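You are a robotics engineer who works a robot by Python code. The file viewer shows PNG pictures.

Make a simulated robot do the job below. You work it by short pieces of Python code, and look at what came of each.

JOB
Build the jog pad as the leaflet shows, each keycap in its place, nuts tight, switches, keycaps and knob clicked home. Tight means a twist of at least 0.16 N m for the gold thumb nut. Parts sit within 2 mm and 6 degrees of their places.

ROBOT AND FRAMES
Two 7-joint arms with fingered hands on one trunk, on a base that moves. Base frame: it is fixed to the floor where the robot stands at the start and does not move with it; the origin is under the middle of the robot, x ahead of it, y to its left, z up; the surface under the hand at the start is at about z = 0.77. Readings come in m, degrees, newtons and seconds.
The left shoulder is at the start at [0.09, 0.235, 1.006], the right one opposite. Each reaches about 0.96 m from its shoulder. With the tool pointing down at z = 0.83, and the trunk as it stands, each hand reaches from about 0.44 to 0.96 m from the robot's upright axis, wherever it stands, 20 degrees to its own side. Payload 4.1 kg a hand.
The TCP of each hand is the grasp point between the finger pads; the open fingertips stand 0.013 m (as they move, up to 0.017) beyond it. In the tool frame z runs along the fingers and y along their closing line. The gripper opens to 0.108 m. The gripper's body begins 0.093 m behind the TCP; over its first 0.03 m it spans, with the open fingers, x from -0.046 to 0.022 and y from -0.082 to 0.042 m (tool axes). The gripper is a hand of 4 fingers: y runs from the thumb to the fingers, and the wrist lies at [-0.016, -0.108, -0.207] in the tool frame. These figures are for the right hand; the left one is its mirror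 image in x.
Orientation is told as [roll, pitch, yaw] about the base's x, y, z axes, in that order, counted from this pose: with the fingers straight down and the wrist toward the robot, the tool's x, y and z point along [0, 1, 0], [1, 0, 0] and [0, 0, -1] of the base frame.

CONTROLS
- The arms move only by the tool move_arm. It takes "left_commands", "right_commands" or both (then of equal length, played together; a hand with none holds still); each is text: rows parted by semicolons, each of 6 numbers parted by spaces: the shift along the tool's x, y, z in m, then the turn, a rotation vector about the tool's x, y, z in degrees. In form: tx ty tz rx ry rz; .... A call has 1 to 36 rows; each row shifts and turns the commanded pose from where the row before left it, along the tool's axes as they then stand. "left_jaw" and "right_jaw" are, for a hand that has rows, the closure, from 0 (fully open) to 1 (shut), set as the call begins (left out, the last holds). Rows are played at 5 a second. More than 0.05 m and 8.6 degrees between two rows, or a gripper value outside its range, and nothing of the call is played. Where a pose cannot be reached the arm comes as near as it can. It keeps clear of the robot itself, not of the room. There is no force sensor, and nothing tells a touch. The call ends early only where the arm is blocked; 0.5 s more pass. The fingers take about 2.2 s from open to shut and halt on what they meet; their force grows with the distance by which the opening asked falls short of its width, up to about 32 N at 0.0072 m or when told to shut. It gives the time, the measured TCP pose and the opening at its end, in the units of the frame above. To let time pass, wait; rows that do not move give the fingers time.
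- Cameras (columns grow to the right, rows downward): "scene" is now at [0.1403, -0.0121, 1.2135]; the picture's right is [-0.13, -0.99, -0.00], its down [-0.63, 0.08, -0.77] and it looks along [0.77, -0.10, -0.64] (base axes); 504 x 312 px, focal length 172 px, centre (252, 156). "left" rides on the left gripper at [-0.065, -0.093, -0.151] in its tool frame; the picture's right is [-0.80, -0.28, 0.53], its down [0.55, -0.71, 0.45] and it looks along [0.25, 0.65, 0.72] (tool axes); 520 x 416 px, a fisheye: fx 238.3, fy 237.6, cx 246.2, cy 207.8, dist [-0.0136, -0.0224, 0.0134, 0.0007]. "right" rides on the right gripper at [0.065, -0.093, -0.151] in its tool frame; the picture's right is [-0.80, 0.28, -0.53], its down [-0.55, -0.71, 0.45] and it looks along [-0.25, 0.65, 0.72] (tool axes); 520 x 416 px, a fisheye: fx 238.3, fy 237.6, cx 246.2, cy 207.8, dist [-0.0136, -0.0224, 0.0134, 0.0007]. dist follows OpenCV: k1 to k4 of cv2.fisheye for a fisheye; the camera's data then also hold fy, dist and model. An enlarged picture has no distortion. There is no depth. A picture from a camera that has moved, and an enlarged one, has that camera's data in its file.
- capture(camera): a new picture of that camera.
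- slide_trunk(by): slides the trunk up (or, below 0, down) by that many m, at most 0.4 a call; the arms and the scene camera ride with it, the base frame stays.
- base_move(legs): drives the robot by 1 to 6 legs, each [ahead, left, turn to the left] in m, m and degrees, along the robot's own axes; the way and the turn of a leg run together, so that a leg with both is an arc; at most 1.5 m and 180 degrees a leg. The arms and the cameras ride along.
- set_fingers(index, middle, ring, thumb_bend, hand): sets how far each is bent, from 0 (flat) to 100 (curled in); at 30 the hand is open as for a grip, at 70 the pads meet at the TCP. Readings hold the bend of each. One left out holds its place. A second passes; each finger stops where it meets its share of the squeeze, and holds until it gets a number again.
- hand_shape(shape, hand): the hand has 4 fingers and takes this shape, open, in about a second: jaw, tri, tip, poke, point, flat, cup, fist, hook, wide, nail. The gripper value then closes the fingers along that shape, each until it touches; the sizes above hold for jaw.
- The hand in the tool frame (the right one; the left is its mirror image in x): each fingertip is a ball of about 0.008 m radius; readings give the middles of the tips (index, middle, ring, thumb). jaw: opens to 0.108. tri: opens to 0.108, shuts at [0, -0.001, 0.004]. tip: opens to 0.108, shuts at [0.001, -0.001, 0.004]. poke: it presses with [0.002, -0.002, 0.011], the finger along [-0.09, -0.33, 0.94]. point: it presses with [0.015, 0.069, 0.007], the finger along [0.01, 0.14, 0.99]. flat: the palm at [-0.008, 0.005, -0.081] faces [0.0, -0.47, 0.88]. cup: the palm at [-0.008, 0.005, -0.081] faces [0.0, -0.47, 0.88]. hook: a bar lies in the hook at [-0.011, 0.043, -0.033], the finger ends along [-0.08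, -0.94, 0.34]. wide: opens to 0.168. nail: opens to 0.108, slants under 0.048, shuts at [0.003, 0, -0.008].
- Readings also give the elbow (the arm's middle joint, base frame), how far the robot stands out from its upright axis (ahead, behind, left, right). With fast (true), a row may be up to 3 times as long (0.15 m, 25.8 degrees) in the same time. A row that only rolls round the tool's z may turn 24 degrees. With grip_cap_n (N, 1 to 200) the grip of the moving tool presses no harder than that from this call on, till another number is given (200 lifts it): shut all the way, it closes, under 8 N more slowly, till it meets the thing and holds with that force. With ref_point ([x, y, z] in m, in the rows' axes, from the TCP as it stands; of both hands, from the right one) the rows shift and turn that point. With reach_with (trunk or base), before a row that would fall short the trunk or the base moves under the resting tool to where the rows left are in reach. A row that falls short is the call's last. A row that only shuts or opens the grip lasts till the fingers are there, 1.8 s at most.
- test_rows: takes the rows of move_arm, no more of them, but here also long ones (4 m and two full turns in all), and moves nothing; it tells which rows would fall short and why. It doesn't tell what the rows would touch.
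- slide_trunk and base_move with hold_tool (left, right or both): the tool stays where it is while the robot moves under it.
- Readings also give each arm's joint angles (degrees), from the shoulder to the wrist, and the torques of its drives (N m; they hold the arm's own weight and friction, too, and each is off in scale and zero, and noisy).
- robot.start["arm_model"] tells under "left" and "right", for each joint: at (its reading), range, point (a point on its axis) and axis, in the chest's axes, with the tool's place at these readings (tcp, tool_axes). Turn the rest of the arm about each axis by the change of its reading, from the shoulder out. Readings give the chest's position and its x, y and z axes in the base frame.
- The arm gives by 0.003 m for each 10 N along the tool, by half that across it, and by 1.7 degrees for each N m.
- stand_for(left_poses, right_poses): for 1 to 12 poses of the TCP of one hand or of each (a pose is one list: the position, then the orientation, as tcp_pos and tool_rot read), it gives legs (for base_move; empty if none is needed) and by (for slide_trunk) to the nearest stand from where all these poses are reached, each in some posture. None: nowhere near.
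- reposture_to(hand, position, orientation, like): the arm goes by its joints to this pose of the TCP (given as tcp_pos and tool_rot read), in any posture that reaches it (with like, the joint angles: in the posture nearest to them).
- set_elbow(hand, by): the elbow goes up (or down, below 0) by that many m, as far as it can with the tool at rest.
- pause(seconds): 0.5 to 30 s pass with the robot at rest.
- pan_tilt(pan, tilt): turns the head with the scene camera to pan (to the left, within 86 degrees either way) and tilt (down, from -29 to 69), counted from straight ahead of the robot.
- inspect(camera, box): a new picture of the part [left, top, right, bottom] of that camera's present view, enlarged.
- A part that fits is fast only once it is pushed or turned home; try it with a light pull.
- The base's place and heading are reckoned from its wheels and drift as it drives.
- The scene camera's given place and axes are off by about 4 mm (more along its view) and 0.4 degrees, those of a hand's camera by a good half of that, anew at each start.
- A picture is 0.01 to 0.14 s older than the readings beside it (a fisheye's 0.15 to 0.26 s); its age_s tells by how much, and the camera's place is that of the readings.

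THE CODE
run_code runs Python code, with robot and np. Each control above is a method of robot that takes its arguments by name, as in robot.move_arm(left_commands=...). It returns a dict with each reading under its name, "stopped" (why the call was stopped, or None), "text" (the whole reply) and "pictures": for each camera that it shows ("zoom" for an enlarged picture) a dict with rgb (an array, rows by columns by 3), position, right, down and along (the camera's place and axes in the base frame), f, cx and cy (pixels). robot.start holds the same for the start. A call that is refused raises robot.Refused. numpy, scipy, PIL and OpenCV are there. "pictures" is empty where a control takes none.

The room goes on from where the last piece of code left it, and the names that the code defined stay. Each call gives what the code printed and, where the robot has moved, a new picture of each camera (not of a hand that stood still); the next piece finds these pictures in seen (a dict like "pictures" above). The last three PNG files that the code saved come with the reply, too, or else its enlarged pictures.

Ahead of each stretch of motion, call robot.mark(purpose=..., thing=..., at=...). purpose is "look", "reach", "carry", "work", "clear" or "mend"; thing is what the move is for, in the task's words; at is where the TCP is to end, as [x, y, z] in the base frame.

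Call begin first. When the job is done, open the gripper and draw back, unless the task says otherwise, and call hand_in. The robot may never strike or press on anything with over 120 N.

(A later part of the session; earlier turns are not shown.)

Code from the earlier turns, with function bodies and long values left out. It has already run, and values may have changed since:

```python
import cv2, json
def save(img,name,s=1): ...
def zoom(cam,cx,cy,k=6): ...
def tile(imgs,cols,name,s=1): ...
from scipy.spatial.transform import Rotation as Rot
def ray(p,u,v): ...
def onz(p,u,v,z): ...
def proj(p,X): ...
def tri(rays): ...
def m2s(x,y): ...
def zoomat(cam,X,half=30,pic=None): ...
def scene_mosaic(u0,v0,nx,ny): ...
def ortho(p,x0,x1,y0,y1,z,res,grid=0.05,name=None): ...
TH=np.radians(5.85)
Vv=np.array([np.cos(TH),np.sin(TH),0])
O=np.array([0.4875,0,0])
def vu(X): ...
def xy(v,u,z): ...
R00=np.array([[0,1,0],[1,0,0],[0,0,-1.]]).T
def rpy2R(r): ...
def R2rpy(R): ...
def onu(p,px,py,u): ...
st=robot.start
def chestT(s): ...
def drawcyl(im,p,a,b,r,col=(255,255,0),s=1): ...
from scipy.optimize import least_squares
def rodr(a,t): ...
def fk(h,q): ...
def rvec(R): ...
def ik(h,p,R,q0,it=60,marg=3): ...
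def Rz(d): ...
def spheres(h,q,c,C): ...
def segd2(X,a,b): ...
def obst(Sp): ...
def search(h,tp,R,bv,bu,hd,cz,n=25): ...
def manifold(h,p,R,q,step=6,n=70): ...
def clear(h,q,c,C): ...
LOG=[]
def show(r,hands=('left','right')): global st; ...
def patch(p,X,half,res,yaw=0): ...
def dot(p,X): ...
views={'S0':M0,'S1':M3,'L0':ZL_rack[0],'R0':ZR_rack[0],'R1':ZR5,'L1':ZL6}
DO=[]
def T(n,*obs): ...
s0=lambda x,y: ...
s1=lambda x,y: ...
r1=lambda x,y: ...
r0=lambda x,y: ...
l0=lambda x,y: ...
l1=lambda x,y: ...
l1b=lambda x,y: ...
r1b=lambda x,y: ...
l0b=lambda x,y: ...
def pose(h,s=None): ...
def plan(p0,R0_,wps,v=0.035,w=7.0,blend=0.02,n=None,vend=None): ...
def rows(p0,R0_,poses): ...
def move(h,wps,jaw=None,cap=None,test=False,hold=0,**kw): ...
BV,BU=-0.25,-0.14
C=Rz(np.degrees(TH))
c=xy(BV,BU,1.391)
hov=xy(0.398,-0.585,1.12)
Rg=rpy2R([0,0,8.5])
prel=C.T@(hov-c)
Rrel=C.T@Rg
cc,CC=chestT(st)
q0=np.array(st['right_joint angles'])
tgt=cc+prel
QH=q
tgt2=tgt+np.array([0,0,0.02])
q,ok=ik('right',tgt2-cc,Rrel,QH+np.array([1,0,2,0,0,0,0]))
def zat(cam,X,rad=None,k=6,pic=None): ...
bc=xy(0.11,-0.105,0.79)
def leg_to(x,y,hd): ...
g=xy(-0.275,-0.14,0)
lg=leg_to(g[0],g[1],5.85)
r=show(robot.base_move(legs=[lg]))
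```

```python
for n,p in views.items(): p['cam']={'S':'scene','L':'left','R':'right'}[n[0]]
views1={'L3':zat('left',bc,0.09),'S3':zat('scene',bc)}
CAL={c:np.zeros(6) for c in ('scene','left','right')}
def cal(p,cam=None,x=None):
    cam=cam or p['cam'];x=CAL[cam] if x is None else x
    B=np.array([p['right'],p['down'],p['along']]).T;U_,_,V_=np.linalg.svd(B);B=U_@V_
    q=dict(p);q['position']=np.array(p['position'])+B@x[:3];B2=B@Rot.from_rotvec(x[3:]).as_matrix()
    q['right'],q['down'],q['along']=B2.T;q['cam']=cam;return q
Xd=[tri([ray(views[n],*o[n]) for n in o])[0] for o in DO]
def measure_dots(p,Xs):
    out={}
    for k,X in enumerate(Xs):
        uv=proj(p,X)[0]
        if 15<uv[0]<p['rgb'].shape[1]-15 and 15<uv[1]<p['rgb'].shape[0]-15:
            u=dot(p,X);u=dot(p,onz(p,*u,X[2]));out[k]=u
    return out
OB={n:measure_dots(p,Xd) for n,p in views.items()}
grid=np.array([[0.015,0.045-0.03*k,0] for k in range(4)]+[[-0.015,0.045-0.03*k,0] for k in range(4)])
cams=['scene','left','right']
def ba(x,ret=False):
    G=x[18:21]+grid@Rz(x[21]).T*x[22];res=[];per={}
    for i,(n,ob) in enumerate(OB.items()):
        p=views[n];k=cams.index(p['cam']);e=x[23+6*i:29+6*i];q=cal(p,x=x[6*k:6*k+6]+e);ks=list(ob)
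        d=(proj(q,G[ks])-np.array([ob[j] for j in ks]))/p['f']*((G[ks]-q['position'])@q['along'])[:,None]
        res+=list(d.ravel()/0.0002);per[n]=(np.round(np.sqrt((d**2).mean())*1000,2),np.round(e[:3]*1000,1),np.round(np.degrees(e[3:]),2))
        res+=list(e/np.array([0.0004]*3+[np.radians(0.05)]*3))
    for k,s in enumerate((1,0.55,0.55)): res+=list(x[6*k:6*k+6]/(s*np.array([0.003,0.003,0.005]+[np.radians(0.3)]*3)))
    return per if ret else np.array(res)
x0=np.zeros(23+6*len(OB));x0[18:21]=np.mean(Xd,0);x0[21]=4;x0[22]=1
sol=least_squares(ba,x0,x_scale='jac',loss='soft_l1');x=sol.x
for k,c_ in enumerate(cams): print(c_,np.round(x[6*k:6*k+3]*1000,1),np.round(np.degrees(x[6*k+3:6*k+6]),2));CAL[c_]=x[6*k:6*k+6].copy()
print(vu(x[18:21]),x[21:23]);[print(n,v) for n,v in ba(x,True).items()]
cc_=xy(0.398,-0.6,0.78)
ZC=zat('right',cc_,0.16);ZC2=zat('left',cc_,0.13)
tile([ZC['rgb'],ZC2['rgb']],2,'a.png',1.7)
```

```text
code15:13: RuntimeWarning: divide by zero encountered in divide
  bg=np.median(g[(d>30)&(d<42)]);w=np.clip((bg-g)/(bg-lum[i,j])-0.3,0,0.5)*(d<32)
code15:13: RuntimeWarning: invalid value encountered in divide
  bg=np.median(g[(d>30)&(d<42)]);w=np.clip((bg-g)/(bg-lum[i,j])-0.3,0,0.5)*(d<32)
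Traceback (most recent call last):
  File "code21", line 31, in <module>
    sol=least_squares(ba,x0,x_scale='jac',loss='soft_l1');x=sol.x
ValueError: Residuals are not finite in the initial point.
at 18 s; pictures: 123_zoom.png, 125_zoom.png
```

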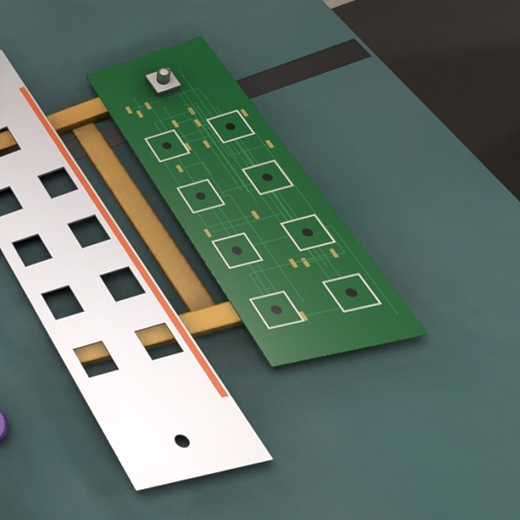

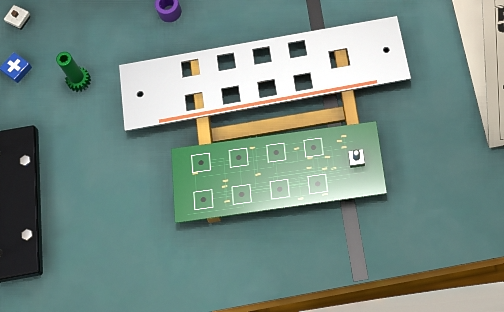

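```python
def dot(p,X):
    im,G=patch(p,X,0.0055,0.0001);f=im.astype(float)
    if (f.sum(2)==0).mean()>0.01: return np.array([np.nan,np.nan])
    lum=cv2.GaussianBlur(f[...,1],(0,0),8);i,j=np.unravel_index(np.argmin(lum),lum.shape)
    g=cv2.GaussianBlur(f[...,1],(0,0),1.5);yy,xx=np.mgrid[:g.shape[0],:g.shape[1]];d=np.hypot(yy-i,xx-j)
    bg=np.median(g[(d>30)&(d<42)]);w=np.clip((bg-g)/(bg-lum[i,j]+1e-6)-0.3,0,0.5)*(d<32)
    Xc=(G*w[...,None]).sum((0,1))/w.sum();return proj(p,Xc)[0]
def measure_dots(p,Xs):
    out={}
    for k,X in enumerate(Xs):
        uv=proj(p,X)[0]
        if 15<uv[0]<p['rgb'].shape[1]-15 and 15<uv[1]<p['rgb'].shape[0]-15:
            u=dot(p,X)
            for _ in range(2):
                if np.isfinite(u).all(): u=dot(p,onz(p,*u,X[2]))
            if np.isfinite(u).all(): out[k]=u
    return out
OB={n:measure_dots(p,Xd) for n,p in views.items()};print({n:len(o) for n,o in OB.items()})
OB={n:o for n,o in OB.items() if o}
x0=np.zeros(23+6*len(OB));x0[18:21]=np.mean(Xd,0);x0[21]=4;x0[22]=1
sol=least_squares(ba,x0,x_scale='jac',loss='soft_l1');x=sol.x
for k,c_ in enumerate(cams): print(c_,np.round(x[6*k:6*k+3]*1000,1),np.round(np.degrees(x[6*k+3:6*k+6]),2));CAL[c_]=x[6*k:6*k+6].copy()
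print(vu(x[18:21]),x[21:23]);[print(n,v) for n,v in ba(x,True).items()]
XB0=x.copy()
cc_=xy(0.398,-0.6,0.78)
ZC=zat('right',cc_,0.15);ZC2=zat('left',cc_,0.11)
tile([ZC['rgb'],ZC2['rgb']],2,'a.png',1.75)
```

```text
{'S0': 8, 'S1': 8, 'L0': 2, 'R0': 8, 'R1': 8, 'L1': 8, 'L2': 8, 'R2': 8, 'S2': 8}
scene [ 1.   1.6 -6.7] [-0.23 -0.19 -0.5 ]
left [-1.2  0.8  2.5] [0.   0.01 0.29]
right [-0.3 -0.9 -0. ] [-0.09 -0.02 -0.13]
[ 0.0896 -0.1022  0.7863] [4.1017 0.9993]
S0 (np.float64(0.02), array([ 0.1,  0. , -0. ]), array([-0.  ,  0.01, -0.  ]))
S1 (np.float64(0.03), array([-0.1, -0. , -0. ]), array([ 0.01, -0.02,  0.  ]))
L0 (np.float64(0.05), array([ 0.,  0., -0.]), array([-0.,  0., -0.]))
R0 (np.float64(0.03), array([-0. , -0.6, -0.2]), array([ 0.04, -0.01,  0.07]))
R1 (np.float64(0.02), array([-0.1,  0.3, -0.1]), array([-0.06, -0.03, -0.05]))
L1 (np.float64(6.15), array([-0.,  0., -0.]), array([0.01, 0.02, 0.03]))
L2 (np.float64(0.05), array([-0. ,  0. ,  0.1]), array([-0.01, -0.02, -0.01]))
R2 (np.float64(0.03), array([0.1, 0.1, 0.3]), array([-0.  ,  0.06, -0.02]))
S2 (np.float64(0.04), array([-0.,  0.,  0.]), array([-0.01, -0.  , -0.01]))
at 18 s; pictures: a.png
```

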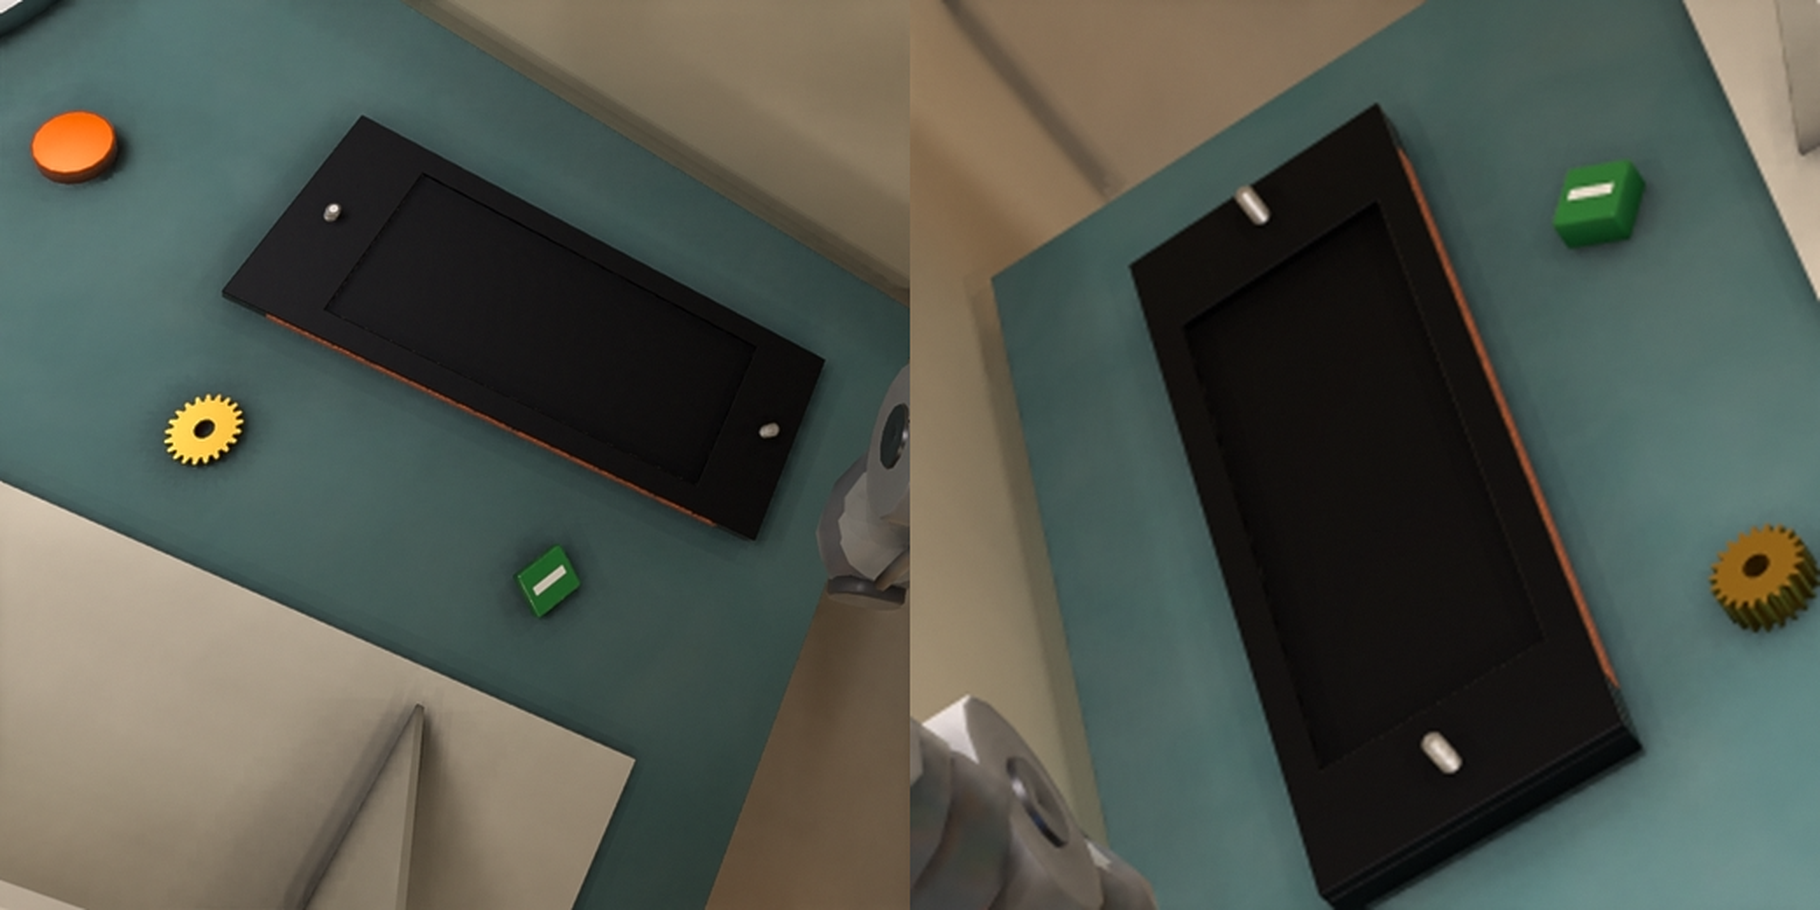

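```python
def fitboard(pics,X0,yaw0,freez=False):
    G=X0+grid@Rz(yaw0).T;obs=[(cal(p),measure_dots(cal(p),G)) for p in pics]
    def f(y):
        G=np.r_[y[:2],y[3] if freez else X0[2]]+grid@Rz(y[2]).T
        return np.concatenate([((proj(q,G[list(o)])-np.array(list(o.values())))/q['f']*0.4).ravel() for q,o in obs if o])*1000
    s=least_squares(f,np.r_[X0[:2],yaw0,X0[2]],loss='soft_l1',f_scale=0.3,x_scale=[.001,.001,1,.001]);return s.x,np.sqrt((s.fun**2).mean())
p=cal(views1['L3']);X=onz(p,166.5,146,XB0[20]);print(X-(XB0[18:21]+grid@Rz(XB0[21]).T)[3])
off=X-(XB0[18:21]+grid@Rz(XB0[21]).T)[3]
for ps in (['L3'],['S3'],['L3','S3']):
    y,e=fitboard([views1[n] for n in ps],XB0[18:21]+off,XB0[21]);print(ps,y[:2]-XB0[18:20],y[2]-XB0[21],e)
def gam(im,g=0.45): return (255*(im/255.)**g).astype(np.uint8)
zs=[zat('right',xy(v,u,0.78),k=8) for v,u in [(0.395,-0.51),(0.4,-0.69)]]+[zat('left',xy(0.395,-0.5,0.78),k=8)]
ZCS=zs
tile([gam(z['rgb']) for z in zs],3,'a.png',1.2)
tile([gam(ZC['rgb']),gam(ZC2['rgb'])],2,'b.png',1.75)
```

```text
[ 0.0028 -0.0019  0.    ]
['L3'] [ 0.0027 -0.0018] -0.14399472094763244 0.040599551171733826
['S3'] [ 0.002  -0.0026] -0.0442329820795182 0.027503999707067132
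['L3', 'S3'] [ 0.0025 -0.002 ] -0.13647214464279234 0.21620193471844054
at 18 s; pictures: a.png, b.png
```

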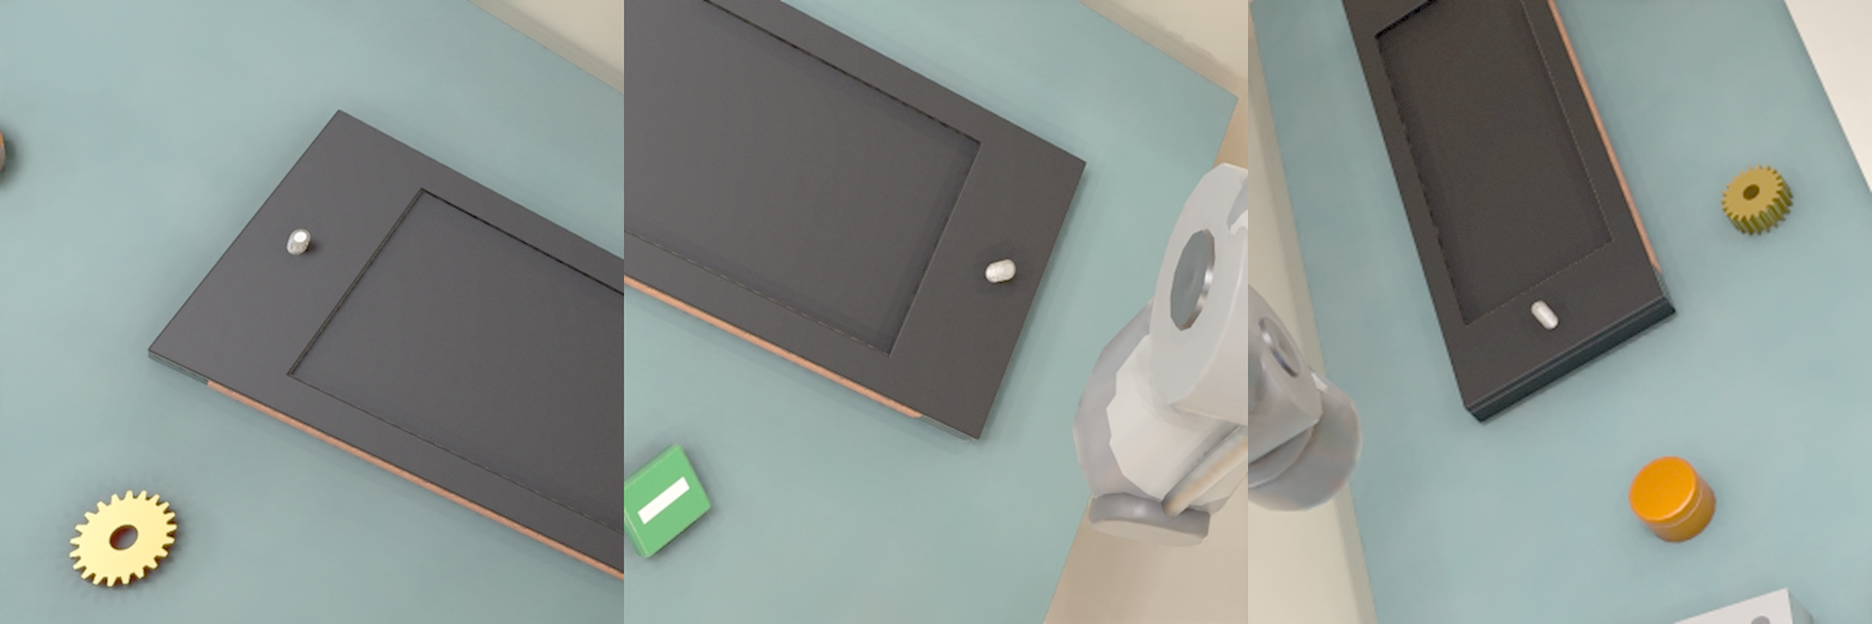

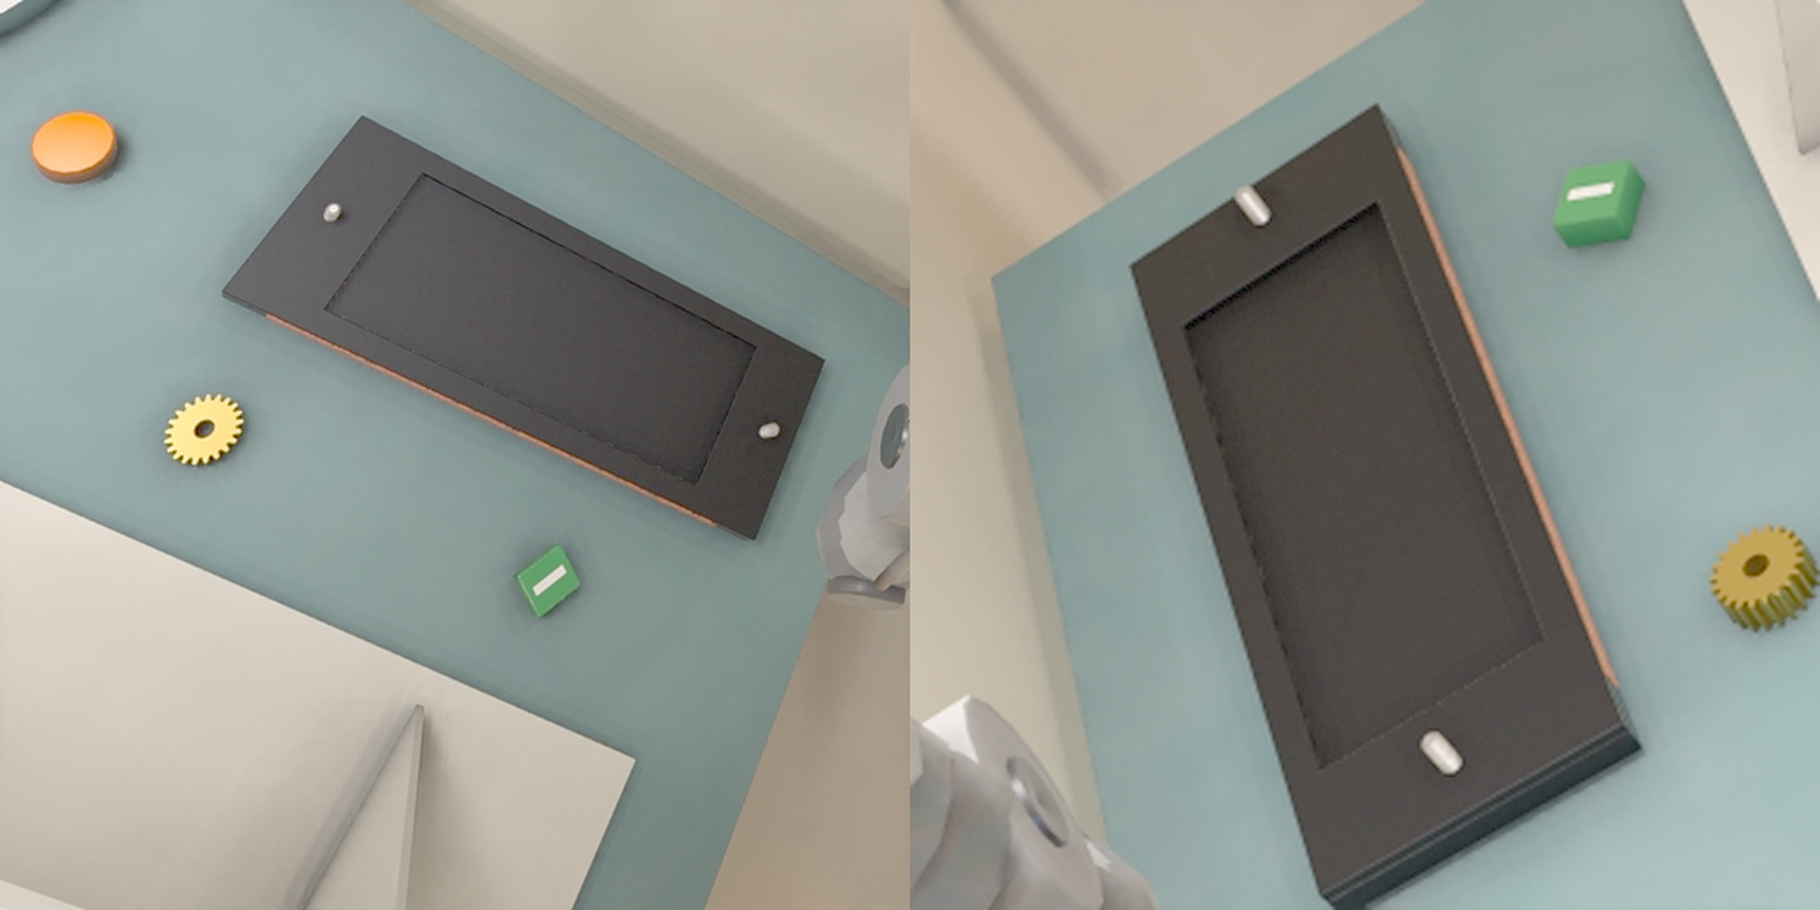

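```python
cr=cal(ZC);cl=cal(ZC2)
a=lambda x,y:(cr,x/1.75,y/1.75); b=lambda x,y:(cl,(x-910)/1.75,y/1.75)
K={}
for n,pa,pb in [('BL',(362,116),(1320,891)),('FL',(222,292),(1624,724)),('BR',(825,359),(1130,266)),('FR',(755,540),(1378,103)),
   ('pBL',(424,174),(1321,769)),('pFL',(325,310),(1544,638)),('pBR',(756,347),(1183,327)),('pFR',(697,484),(1379,202)),
   ('studLtop',(334,209),(1433,742)),('studRtop',(772,429),(1245,194)),('gm',(549.5,580),(1591,191))]:
    K[n]=T(n,a(*pa),b(*pb))
zc=np.mean([K[n][2] for n in ('BL','FL','BR','FR','pBL','pFL','pBR','pFR')]);print('top',zc)
Q={n:onz(*a(*pa),zc) for n,pa in dict(BL=(362,116),FL=(222,292),BR=(825,359),FR=(755,540),pBL=(424,174),pFL=(325,310),pBR=(756,347),pFR=(697,484)).items()}
for m,n in [('BL','FL'),('BR','FR'),('BL','BR'),('FL','FR'),('pBL','pFL'),('pBR','pFR'),('pBL','pBR'),('pFL','pFR')]: print(m,n,np.linalg.norm(Q[m]-Q[n]))
CASE0=np.mean([Q[n] for n in ('BL','FL','BR','FR')],0);d=Q['BL']+Q['FL']-Q['BR']-Q['FR'];CY0=np.degrees(np.arctan2(-d[0],d[1]));print(CASE0,vu(CASE0),CY0,np.mean([Q[n] for n in ('pBL','pFL','pBR','pFR')],0))
def height_at(p,u,v,X):
    o,d=ray(p,u,v);t=((X[:2]-o[:2])@d[:2])/(d[:2]@d[:2]);return (o+t*d)[2]
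print('bottom',height_at(*b(1642,748),K['FL']),'pocket floor',height_at(*b(1191,337),K['pBR']),K['pBR'][2],K['FL'][2])
print('studs',np.linalg.norm(K['studLtop']-K['studRtop']))
# leaflet top corners
L=cal(robot.capture(camera='left')['pictures']['left'],'left');Rr=cal(robot.capture(camera='right')['pictures']['right'],'right')
z1=zat('left',xy(0.233,-0.289,1.036),k=8);z2=zat('left',xy(0.233,-0.71,1.036),k=8);z3=zat('scene',xy(0.233,-0.289,1.036));z4=zat('scene',xy(0.233,-0.71,1.036))
for z in (z1,z2,z3,z4):
    z['rgb']=z['rgb'].copy()
    for u in (-0.289,-0.709):
        uv=proj(cal(z),xy(0.233,u,1.036))[0];cv2.circle(z['rgb'],(int(uv[0]),int(uv[1])),3,(255,0,0),1)
tile([z['rgb'] for z in (z1,z2,z3,z4)],2,'a.png',1.3)
```

```text
BL [ 0.4326 -0.4751  0.786 ] [0.5 0.5]
FL [ 0.3537 -0.4784  0.7842] [0.4 0.4]
BR [ 0.4434 -0.7093  0.7849] [0. 0.]
FR [ 0.364  -0.7133  0.7844] [0.1 0.1]
pBL [ 0.4253 -0.5097  0.7849] [0.5 0.5]
pFL [ 0.3644 -0.5121  0.7853] [0.7 0.7]
pBR [ 0.4326 -0.6759  0.7844] [0.2 0.2]
pFR [ 0.3722 -0.6791  0.7834] [0.2 0.2]
studLtop [ 0.3942 -0.4913  0.7947] [0.2 0.2]
studRtop [ 0.4027 -0.696   0.7954] [0.1 0.1]
gm [ 0.3201 -0.6424  0.7813] [0.1 0.1]
top 0.7846728610402941
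BL FL 0.07930451912084951
BR FR 0.07950020578385264
BL BR 0.23463610818487116
FL FR 0.23488697287427673
pBL pFL 0.061109275093717975
pBR pFR 0.06026362877227826
pBL pBR 0.16620231198867
pFL pFR 0.16682456727842132
[ 0.9443 -0.5504  0.7847] [ 0.3983 -0.5941  0.7847] 8.51962153301065 [ 0.9443 -0.5504  0.7847]
bottom 0.7743255268493999 pocket floor 0.7802312137122935 0.7843918689603477 0.7841529147969372
studs 0.20481682831349013
at 18 s; pictures: a.png
```

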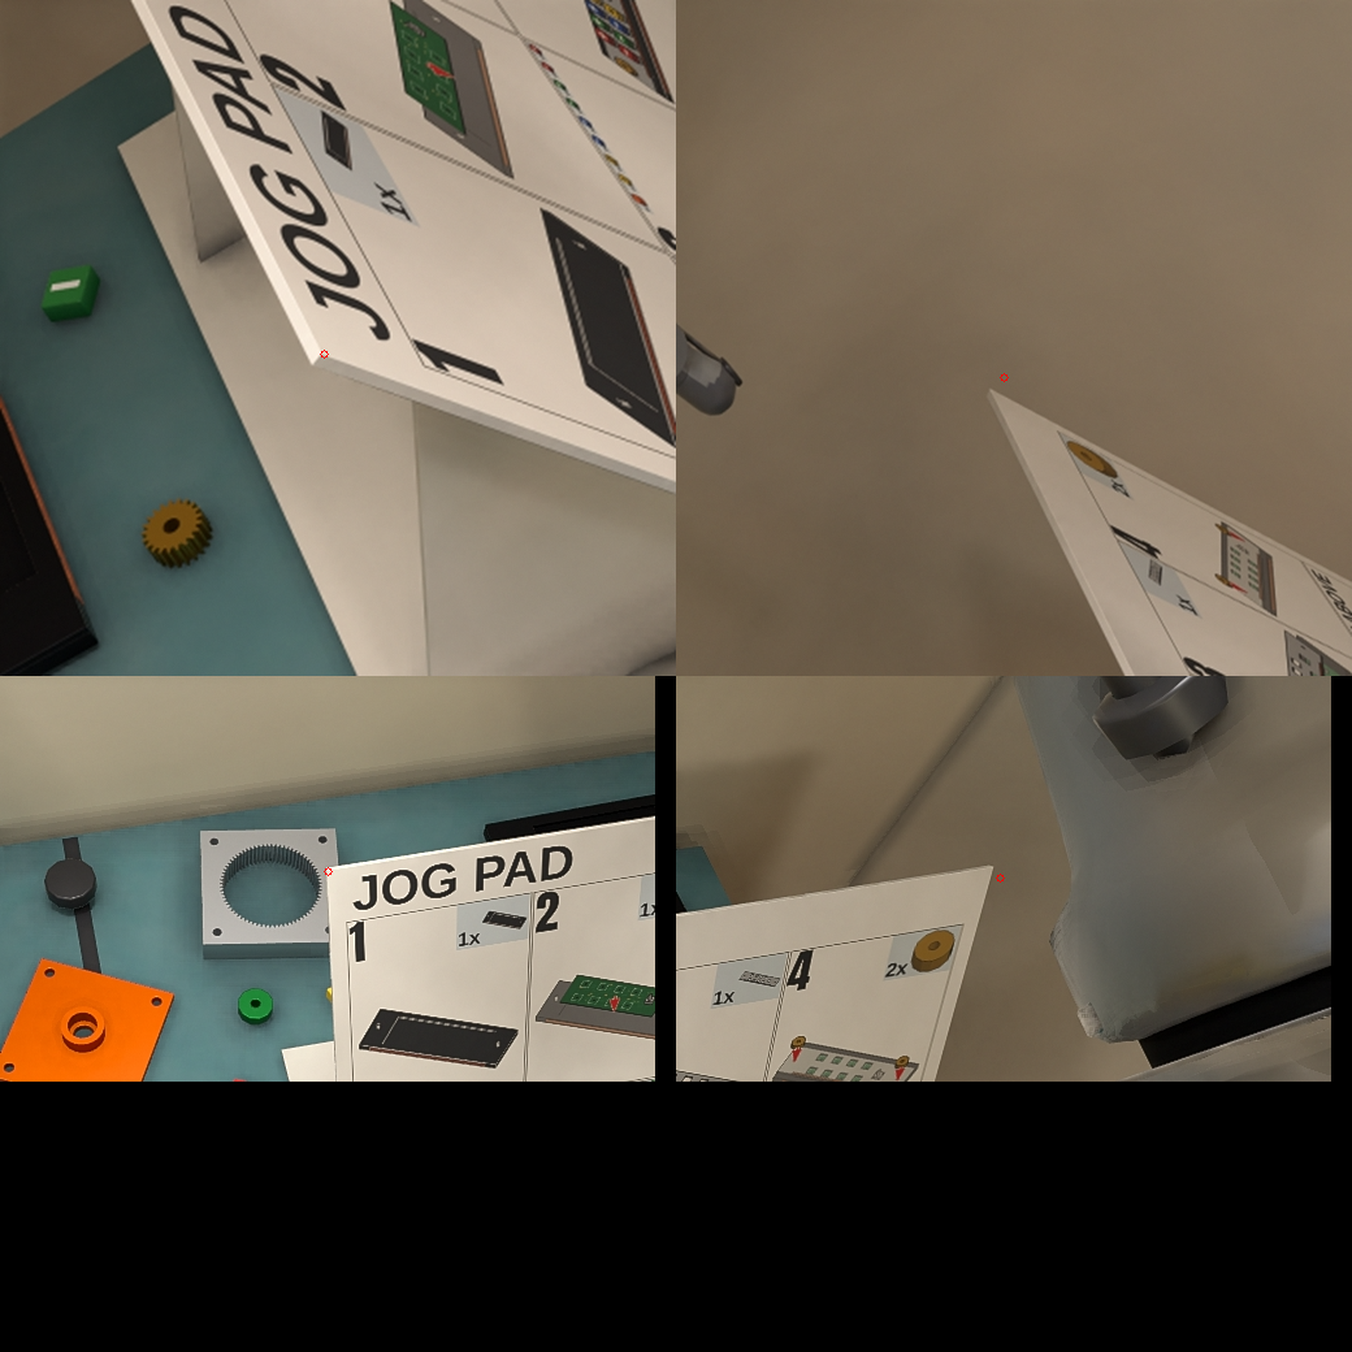

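```python
RG=rpy2R([0,0,CY0])
gp=CASE0+RG@np.array([0.005,0,0]);print(gp)
robot.mark(purpose='reach',thing='jog pad case',at=[gp[0],gp[1],0.785])
r=move('right',[(np.r_[gp[:2],1.0],RG)],jaw=0.1)
print(r['right_fingertips'],r['right_bend'],r['right_elbow'])
cc,CC=chestT(st);print(clear('right',np.array(st['right_joint angles']),cc-np.array([0,0,0.215]),CC))
p,R=pose('right');Wp=p+R@np.array([-0.016,-0.108,-0.207])
z=zat('left',Wp,0.11);save(z['rgb'],'a.png',1.5);ZW=z
```

```text
[ 0.9435 -0.5454  0.7847]
t 20.3 stopped None base [0.2288, -0.1753, 5.5] chest [0.2361, -0.1699, 1.3866]
right [0.9434, -0.5432, 0.9988] vu [ 0.3982 -0.5868  0.9988] [-0.1, 0.1, 8.2] w 0.0886 q [94.3, 10.4, 138.2, 78.5, -55.2, -55.3, -94.5]
  rows 7 err mm [-0.1  2.2 -1.2] deg [-0.11  0.08 -0.32]
[[0.0084, 0.042, 0.0079], [-0.0097, 0.0492, 0.0042], [-0.0269, 0.0576, 0.0005], [-0.0028, -0.0319, 0.0054]] [40.0, 40.0, 34.0, 40.0] [0.7221, -0.3307, 1.407]
(np.float64(0.04946968555603313), np.float64(0.013192736220853624))
at 20 s; pictures: scene, right, a.png
```

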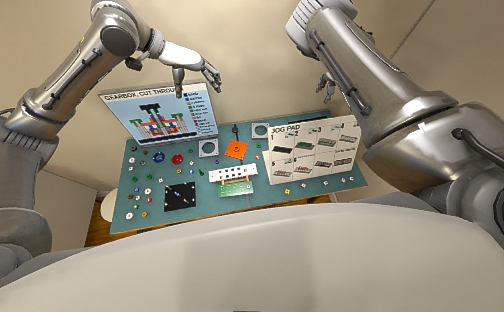

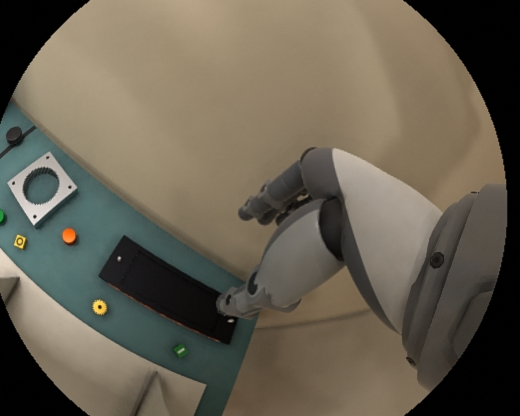

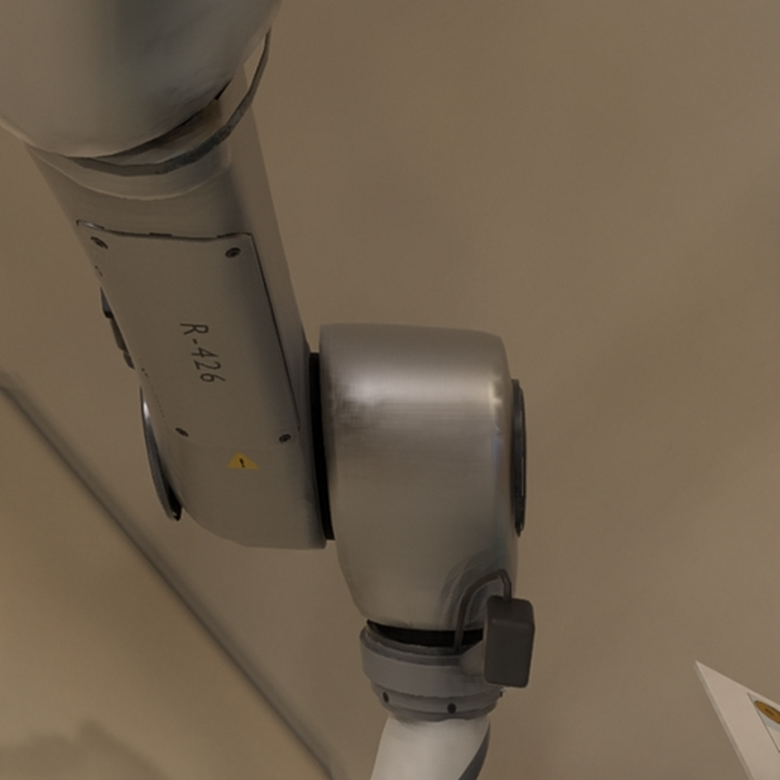

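```python
print(LOG[-1]['text'])
r=robot.capture(camera='right');print(r['text'])
r=robot.pause(seconds=0.5);show(r,('right',));print(r['right_fingertips'],r['right_bend'])
im=ZW['rgb'].copy();q=cal(ZW)
cc,CC=chestT(st);p,R,P,A=fk('right',st['right_joint angles']);P=P@CC.T+cc;A=A@CC.T;off=pose('right')[0]-(CC@p+cc);P=P+off;print(off)
W=P[5];d=np.sign((P[4]-W)@A[5])*A[5];print('d',vu(O+d),'W',vu(W))
drawcyl(im,q,W-0.028*d,W+0.028*d,0.038);drawcyl(im,q,W-0.034*d,W-0.033*d,0.024,(255,0,0))
save(im,'a.png',1.5)
```

```text
clock: 20.3
left_tcp_pos: [0.7877, -0.0338, 1.1911]
left_tool_rot: [0.1, -0.1, -74.6]
left_width: 0.1074
left_shape: jaw
left_bend: [30.0, 30.0, 30.0, 30.0]
left_fingertips: [[-0.0089, 0.0611, 0.0042], [0.0107, 0.0615, 0.0041], [0.0291, 0.0619, -0.0001], [0.0067, -0.0614, 0.0024]]
left_joint angles: [53.3, 45.8, -36.5, 120.0, 83.7, -79.2, -6.7]
left_joint torques: [21.99, 6.55, 7.91, 3.12, -0.5, 0.97, 0.2]
left_elbow: [0.5634, 0.3125, 1.2665]
right_tcp_pos: [0.9434, -0.5432, 0.9988]
right_tool_rot: [-0.1, 0.1, 8.2]
right_width: 0.0886
right_shape: jaw
right_bend: [40.0, 40.0, 34.0, 40.0]
right_fingertips: [[0.0084, 0.042, 0.0079], [-0.0097, 0.0492, 0.0042], [-0.0269, 0.0576, 0.0005], [-0.0028, -0.0319, 0.0054]]
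right_joint angles: [94.3, 10.4, 138.2, 78.5, -55.2, -55.3, -94.5]
right_joint torques: [24.82, 7.62, -9.61, -2.04, 0.09, -0.1, 0.12]
right_elbow: [0.7221, -0.3307, 1.407]
right joints allow a turn about the tool's z of: [40.0, -90.0]
trunk travel left (down, up): [-0.898, 0.042]
robot x, y, heading: [0.2288, -0.1753, 5.5]
stands out: [0.754, 0.289, 0.532, 0.51]
chest position: [0.2361, -0.1699, 1.3866]
chest axes: [[0.9953, 0.0963, -0.0048], [-0.0963, 0.9954, -0.0001], [0.0048, 0.0005, 1.0]]
head pan, tilt: [-10.0, 61.9]
taken
t 20.9 stopped None base [0.2288, -0.1753, 5.5] chest [0.2361, -0.17, 1.3867]
right [0.9435, -0.5434, 0.9988] vu [ 0.3982 -0.587   0.9988] [-0.1, 0.1, 8.2] w 0.1012 q [94.3, 10.4, 138.2, 78.5, -55.3, -55.3, -94.5]
[[0.008, 0.0544, 0.0058], [-0.0092, 0.0561, 0.0043], [-0.0269, 0.0576, 0.0005], [-0.0081, -0.0556, 0.0029]] [33.0, 34.0, 34.0, 33.0]
[ 0.0029  0.0007 -0.0041]
d [ 0.7977 -0.0458  0.6013] W [ 0.2905 -0.607   1.2057]
at 21 s; pictures: scene, right, a.png
```

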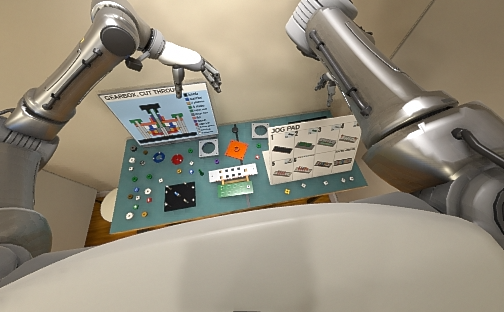

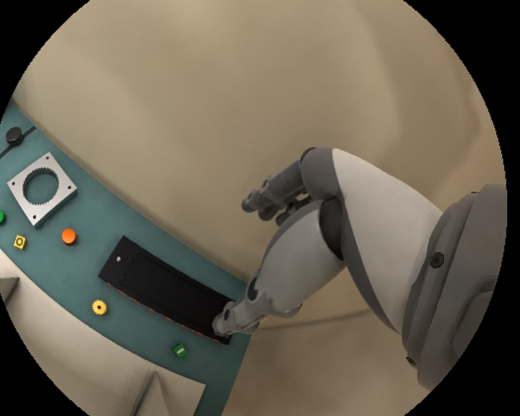

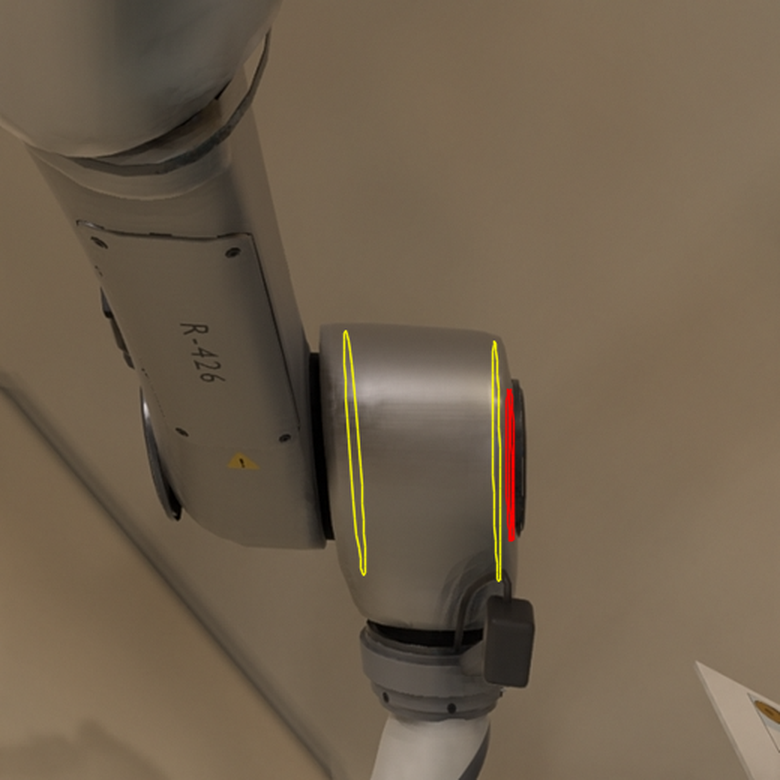

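```python
def Rt(yaw,pitch=0,roll=0): return Rz(yaw)@rodr(np.array([0,1.,0]),np.radians(pitch))@rodr(np.array([1.,0,0]),np.radians(roll))@R00
def wrist_gap(h,p,R,q0):
    cc,CC=chestT(st);q,ok=ik(h,CC.T@(p-cc),CC.T@R,q0,marg=0);pp,RR,P,A=fk(h,q);P=P@CC.T+cc;A=A@CC.T
    W=P[5];d=np.sign((P[4]-W)@A[5])*A[5];e1=np.cross(d,[0,0,1.]);e1/=np.linalg.norm(e1);e2=np.cross(d,e1);t=np.linspace(0,6.28,40)[:,None]
    pts=np.vstack([W+s*d+r*(np.cos(t)*e1+np.sin(t)*e2) for s,r in [(-0.038,0.025),(-0.032,0.04),(-0.015,0.04),(0,0.04),(0.03,0.04)]])-O
    vz=np.stack([pts@Vv,pts[:,2]],1)
    return segd2(vz,(0.096,0.77),(0.237,1.035)).min(),clear(h,q,cc,CC)[0],q
gp=CASE0+Rt(CY0)@np.array([0.008,0,0]);fw=Rz(CY0)@np.array([1,0,0.])
q=np.array(st['right_joint angles'])
for z,pi in [(0.93,3),(0.86,6),(0.83,6),(0.81,4),(0.795,2),(0.785,0)]:
    g,f,q=wrist_gap('right',np.r_[gp[:2],z],Rt(CY0,pi,10),q);print(z,round(g,3),round(f,3),np.round(q))
r=move('right',[(np.r_[gp[:2],0.845],Rt(CY0,6,10))],v=0.03)
print(r['right_fingertips'],r['right_elbow'])
q=np.array(st['right_joint angles'])
for z,pi in [(0.83,6),(0.81,4),(0.795,2),(0.785,0)]:
    g,f,q=wrist_gap('right',np.r_[gp[:2],z],Rt(CY0,pi,10),q);print(z,round(g,3),round(f,3),np.round(q))
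ZD=[zat('right',K['pFL'],0.06),zat('right',K['pBL'],0.06),zat('left',xy(0.27,-0.63,1.04),0.11),zat('left',xy(0.398,-0.56,0.8),0.09)]
tile([gam(z['rgb'],0.6) for z in ZD],2,'a.png',1.5)
```

```text
0.93 0.077 0.109 [ 84.  16. 142.  63. -59. -57. -85.]
0.86 0.043 0.097 [ 75.  16. 141.  49. -61. -52. -78.]
0.83 0.032 0.089 [ 71.  17. 141.  43. -60. -49. -76.]
0.81 0.02 0.07 [ 68.  17. 142.  40. -57. -47. -78.]
0.795 0.022 0.054 [ 66.  18. 143.  38. -55. -46. -81.]
0.785 0.022 0.042 [ 65.  19. 144.  37. -52. -46. -84.]
t 23.9 stopped None base [0.2288, -0.1753, 5.5] chest [0.2368, -0.1704, 1.3927]
right [0.9436, -0.5419, 0.8458] vu [ 0.3985 -0.5856  0.8458] [10.1, 5.9, 8.8] w 0.1012 q [70.2, 12.3, 129.4, 48.1, -50.3, -55.3, -74.4]
  rows 8 err mm [0.5 0.5 0.8] deg [ 0.11 -0.08  0.27]
[[0.008, 0.0544, 0.0058], [-0.0092, 0.0561, 0.0043], [-0.0269, 0.0576, 0.0005], [-0.0081, -0.0556, 0.0029]] [0.6981, -0.399, 1.2622]
0.83 0.031 0.083 [ 68.  13. 129.  43. -50. -53. -72.]
0.81 0.02 0.064 [ 65.  14. 130.  40. -47. -51. -75.]
0.795 0.022 0.049 [ 63.  15. 131.  38. -45. -49. -77.]
0.785 0.022 0.037 [ 62.  15. 132.  37. -42. -48. -81.]
at 24 s; pictures: scene, right, a.png
```

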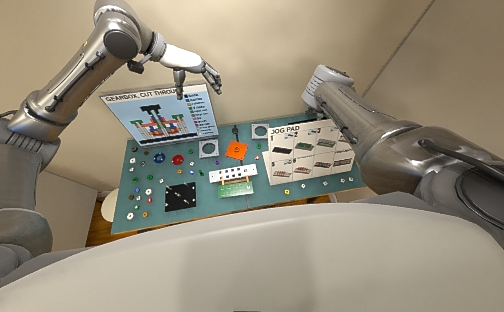

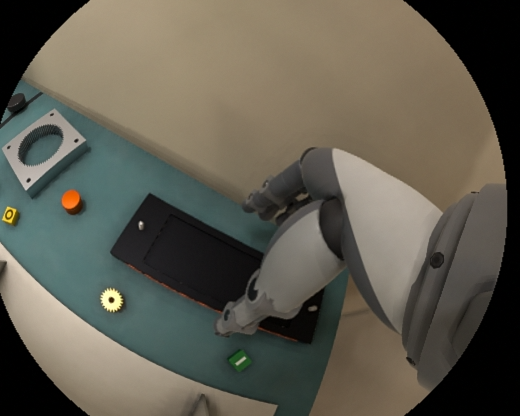

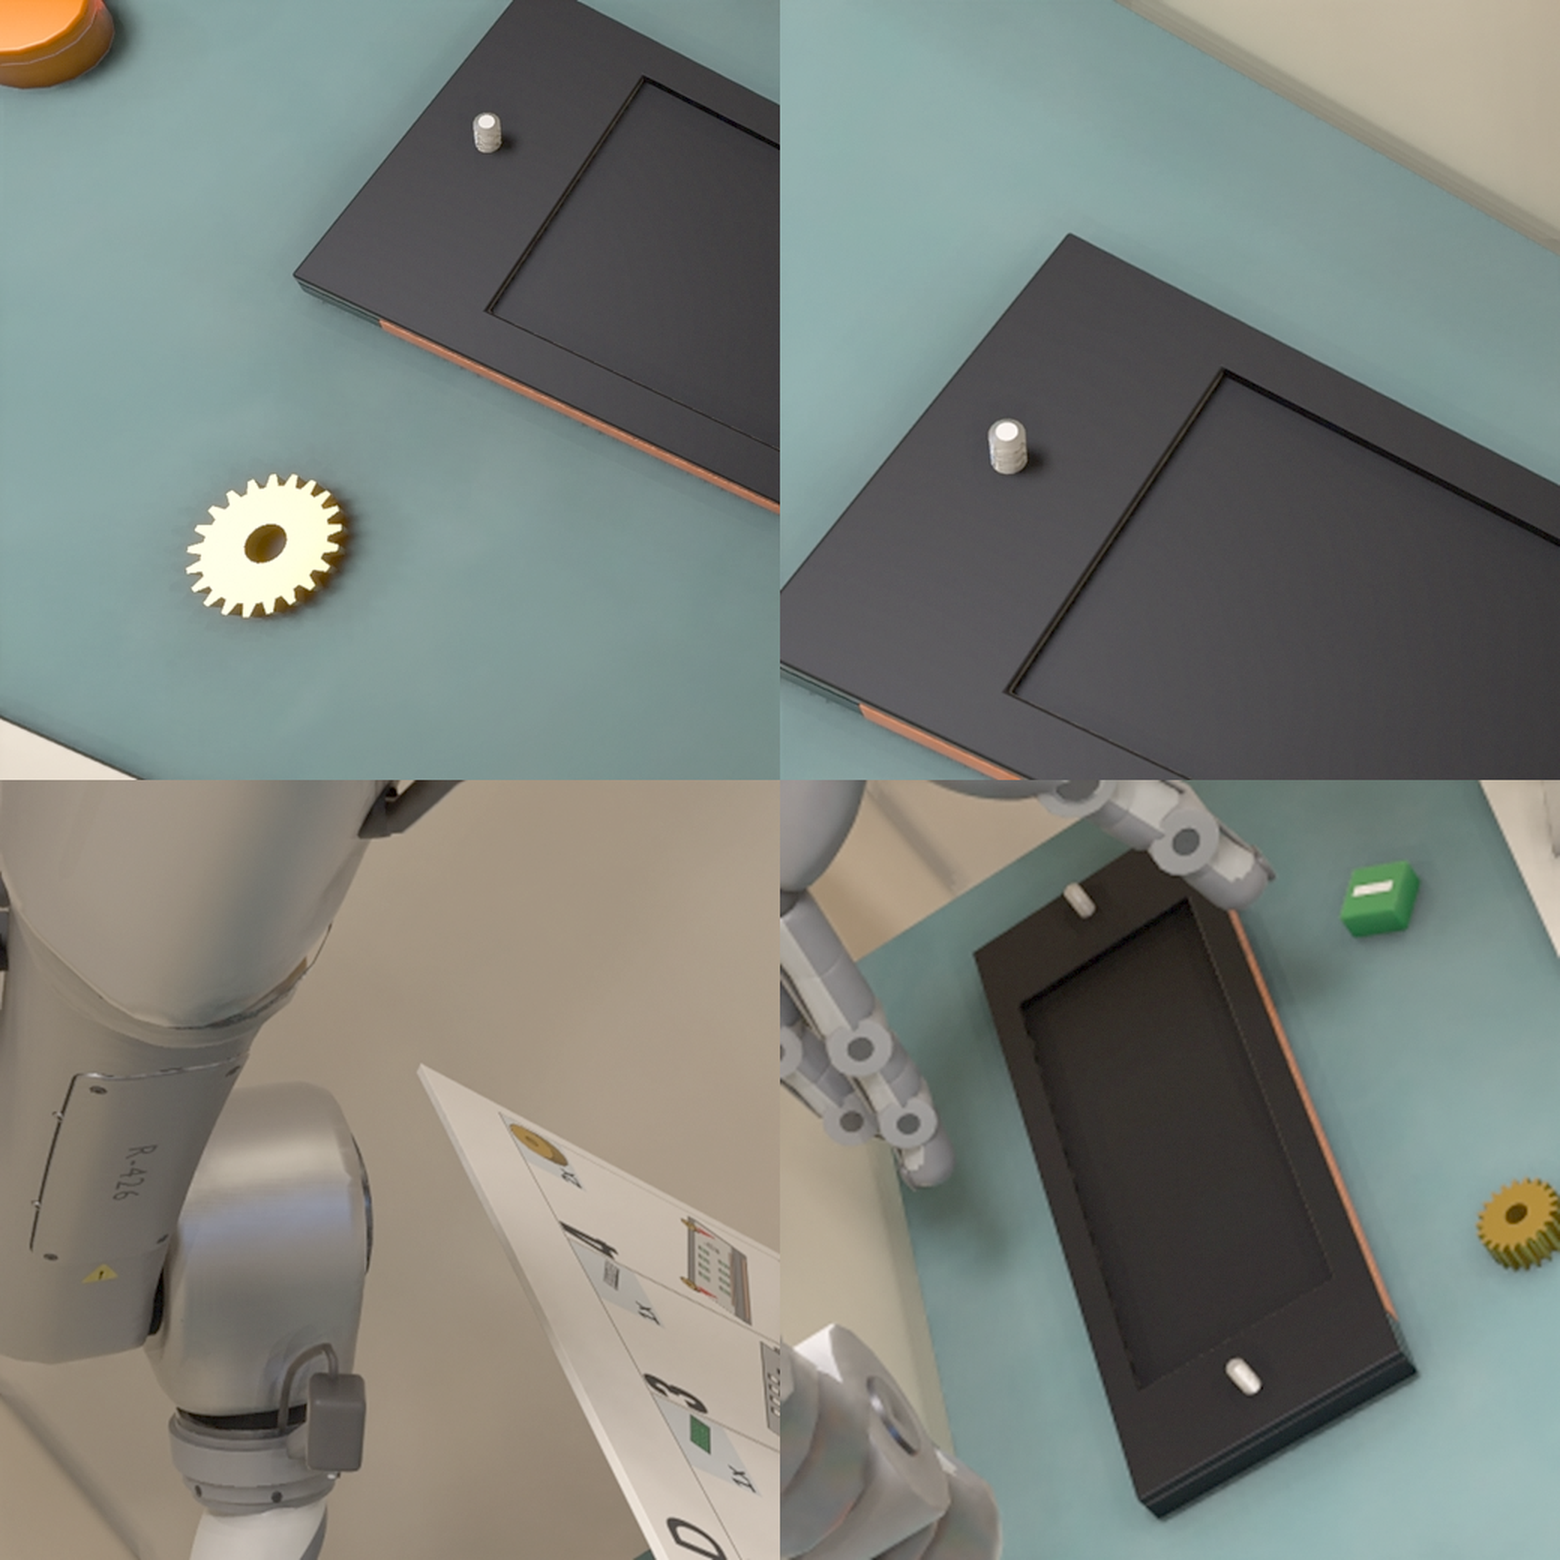

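```python
d0=lambda x,y:(cal(ZD[0]),x/1.5,y/1.5);d1=lambda x,y:(cal(ZD[1]),(x-780)/1.5,y/1.5);d3=lambda x,y:(cal(ZD[3]),(x-780)/1.5,(y-780)/1.5)
K2={}
K2['FL']=T('FL',d0(293,275),d3(1402,1349));K2['BL']=T('BL',d1(1070,233),d3(1142,1498))
K2['pBL']=T('pBL',d1(1224,367),d3(1141,1390));K2['pFL']=T('pFL',d1(1003,692),d3(1333,1279))
K2['st']=T('stud',d1(1006,431),d3(1237,1366))
T('stud rr',d1(1006,431),a(334,209));T('FL rr',d0(293,275),a(222,292))
print(np.linalg.norm(K2['FL']-K2['BL']),np.linalg.norm(K2['pFL']-K2['pBL']))
print('bottom',height_at(*d3(1418,1372),K2['FL']),height_at(*d3(1159,1520),K2['BL']),height_at(*d0(300,290),K2['FL']))
# the table itself: tape end and table corner from the start views, calibrated
def TC(n,*obs):
    return T(n,*[(cal(p,c),x,y) for (p,x,y),c in obs])
TC('tapeL',(s0(1459,609),'scene'),(s1(1072,748),'scene'),(r1(1060,1465),'right'),(r0(237,468),'right'))
TC('tapeR',(s0(1484,605),'scene'),(s1(1089,745),'scene'),(r1(1092,1474),'right'),(r0(259,476),'right'))
TC('railL',(s0(1202,543),'scene'),(s1(893,688),'scene'),(r1(899,1227),'right'),(r0(132,318),'right'))
TC('shaft',(s0(1436,419),'scene'),(s1(1060,591),'scene'),(r1(1246,1268),'right'),(r0(356,363),'right'))
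for n,o in dict(holeL=[(1076,384),(801,543.5),(980,962),(195,183)],holeR=[(1446,328),(1073,485),(1446,1157),(467.5,331)],plBL=[(1042,355),(775,514),(990,900),(204,155)],plFL=[(1057,425),(788,584),(894,996),(137,187)],plBR=[(1454,296),(1079,451),(1506,1122),(498,320)],plFR=[(1491,356),(1104,514),(1445,1218),(471,361)],bdBL=[(1133,443),(844,602),(947,1073),(173,236)],bdFL=[(1150,528),(856,683),(829,1187),(83,280)],bdBR=[(1451,405),(1073,563),(1332,1245),(406,367)],bdFR=[(1490,484),(1098,638),(1246,1358),(358,416)]).items():
    K2[n]=TC(n,(s0(*o[0]),'scene'),(s1(*o[1]),'scene'),(r1(*o[2]),'right'),(r0(*o[3]),'right'))
```

```text
FL [ 0.3558 -0.4779  0.7833] [1.1 1.1]
BL [ 0.435  -0.4746  0.784 ] [1.6 1.6]
pBL [ 0.4275 -0.509   0.7841] [1.4 1.4]
pFL [ 0.3667 -0.5112  0.7832] [0.5 0.5]
stud [ 0.3963 -0.4905  0.7941] [1.4 1.4]
stud rr [ 0.3928 -0.4928  0.8049] [1.3 1.3]
FL rr [ 0.3547 -0.4788  0.7866] [1.7 1.7]
0.07933178379689772 0.06080312491396749
bottom 0.7722040809592663 0.7719433793128683 0.7752982984961189
tapeL [-0.0019 -0.1627  0.7699] [0.3 0.2 0.9 1.1]
tapeR [-0.0013 -0.1746  0.7688] [0.6 0.7 1.3 0.9]
railL [ 0.0611 -0.0578  0.7715] [0.6 0.3 1.1 1.7]
shaft [ 0.0881 -0.1803  0.803 ] [0.7 0.7 1.5 1.4]
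holeL [ 0.1727 -0.0136  0.7866] [0.7 0.6 1.3 1.5]
holeR [ 0.1769 -0.2199  0.7871] [0.6 0.6 0.8 0.9]
plBL [0.2008 0.0013 0.7868] [0.7 0.6 1.6 1.5]
plFL [0.1435 0.0001 0.7864] [0.3 0.7 1.5 0.8]
plBR [ 0.2055 -0.2341  0.7873] [0.6 0.9 1.4 0.5]
plFR [ 0.1499 -0.2356  0.7855] [0.5 1.1 1.  1.1]
bdBL [ 0.1229 -0.0357  0.7845] [0.8 1.  1.6 1.3]
bdFL [ 0.0631 -0.0336  0.7851] [0.5 0.2 0.8 1.3]
bdBR [ 0.1172 -0.2009  0.7839] [0.9 0.6 1.6 1.6]
bdFR [ 0.059  -0.1992  0.7842] [0.5 0.7 1.1 0.3]
at 24 s; pictures: none, as the robot has not moved
```

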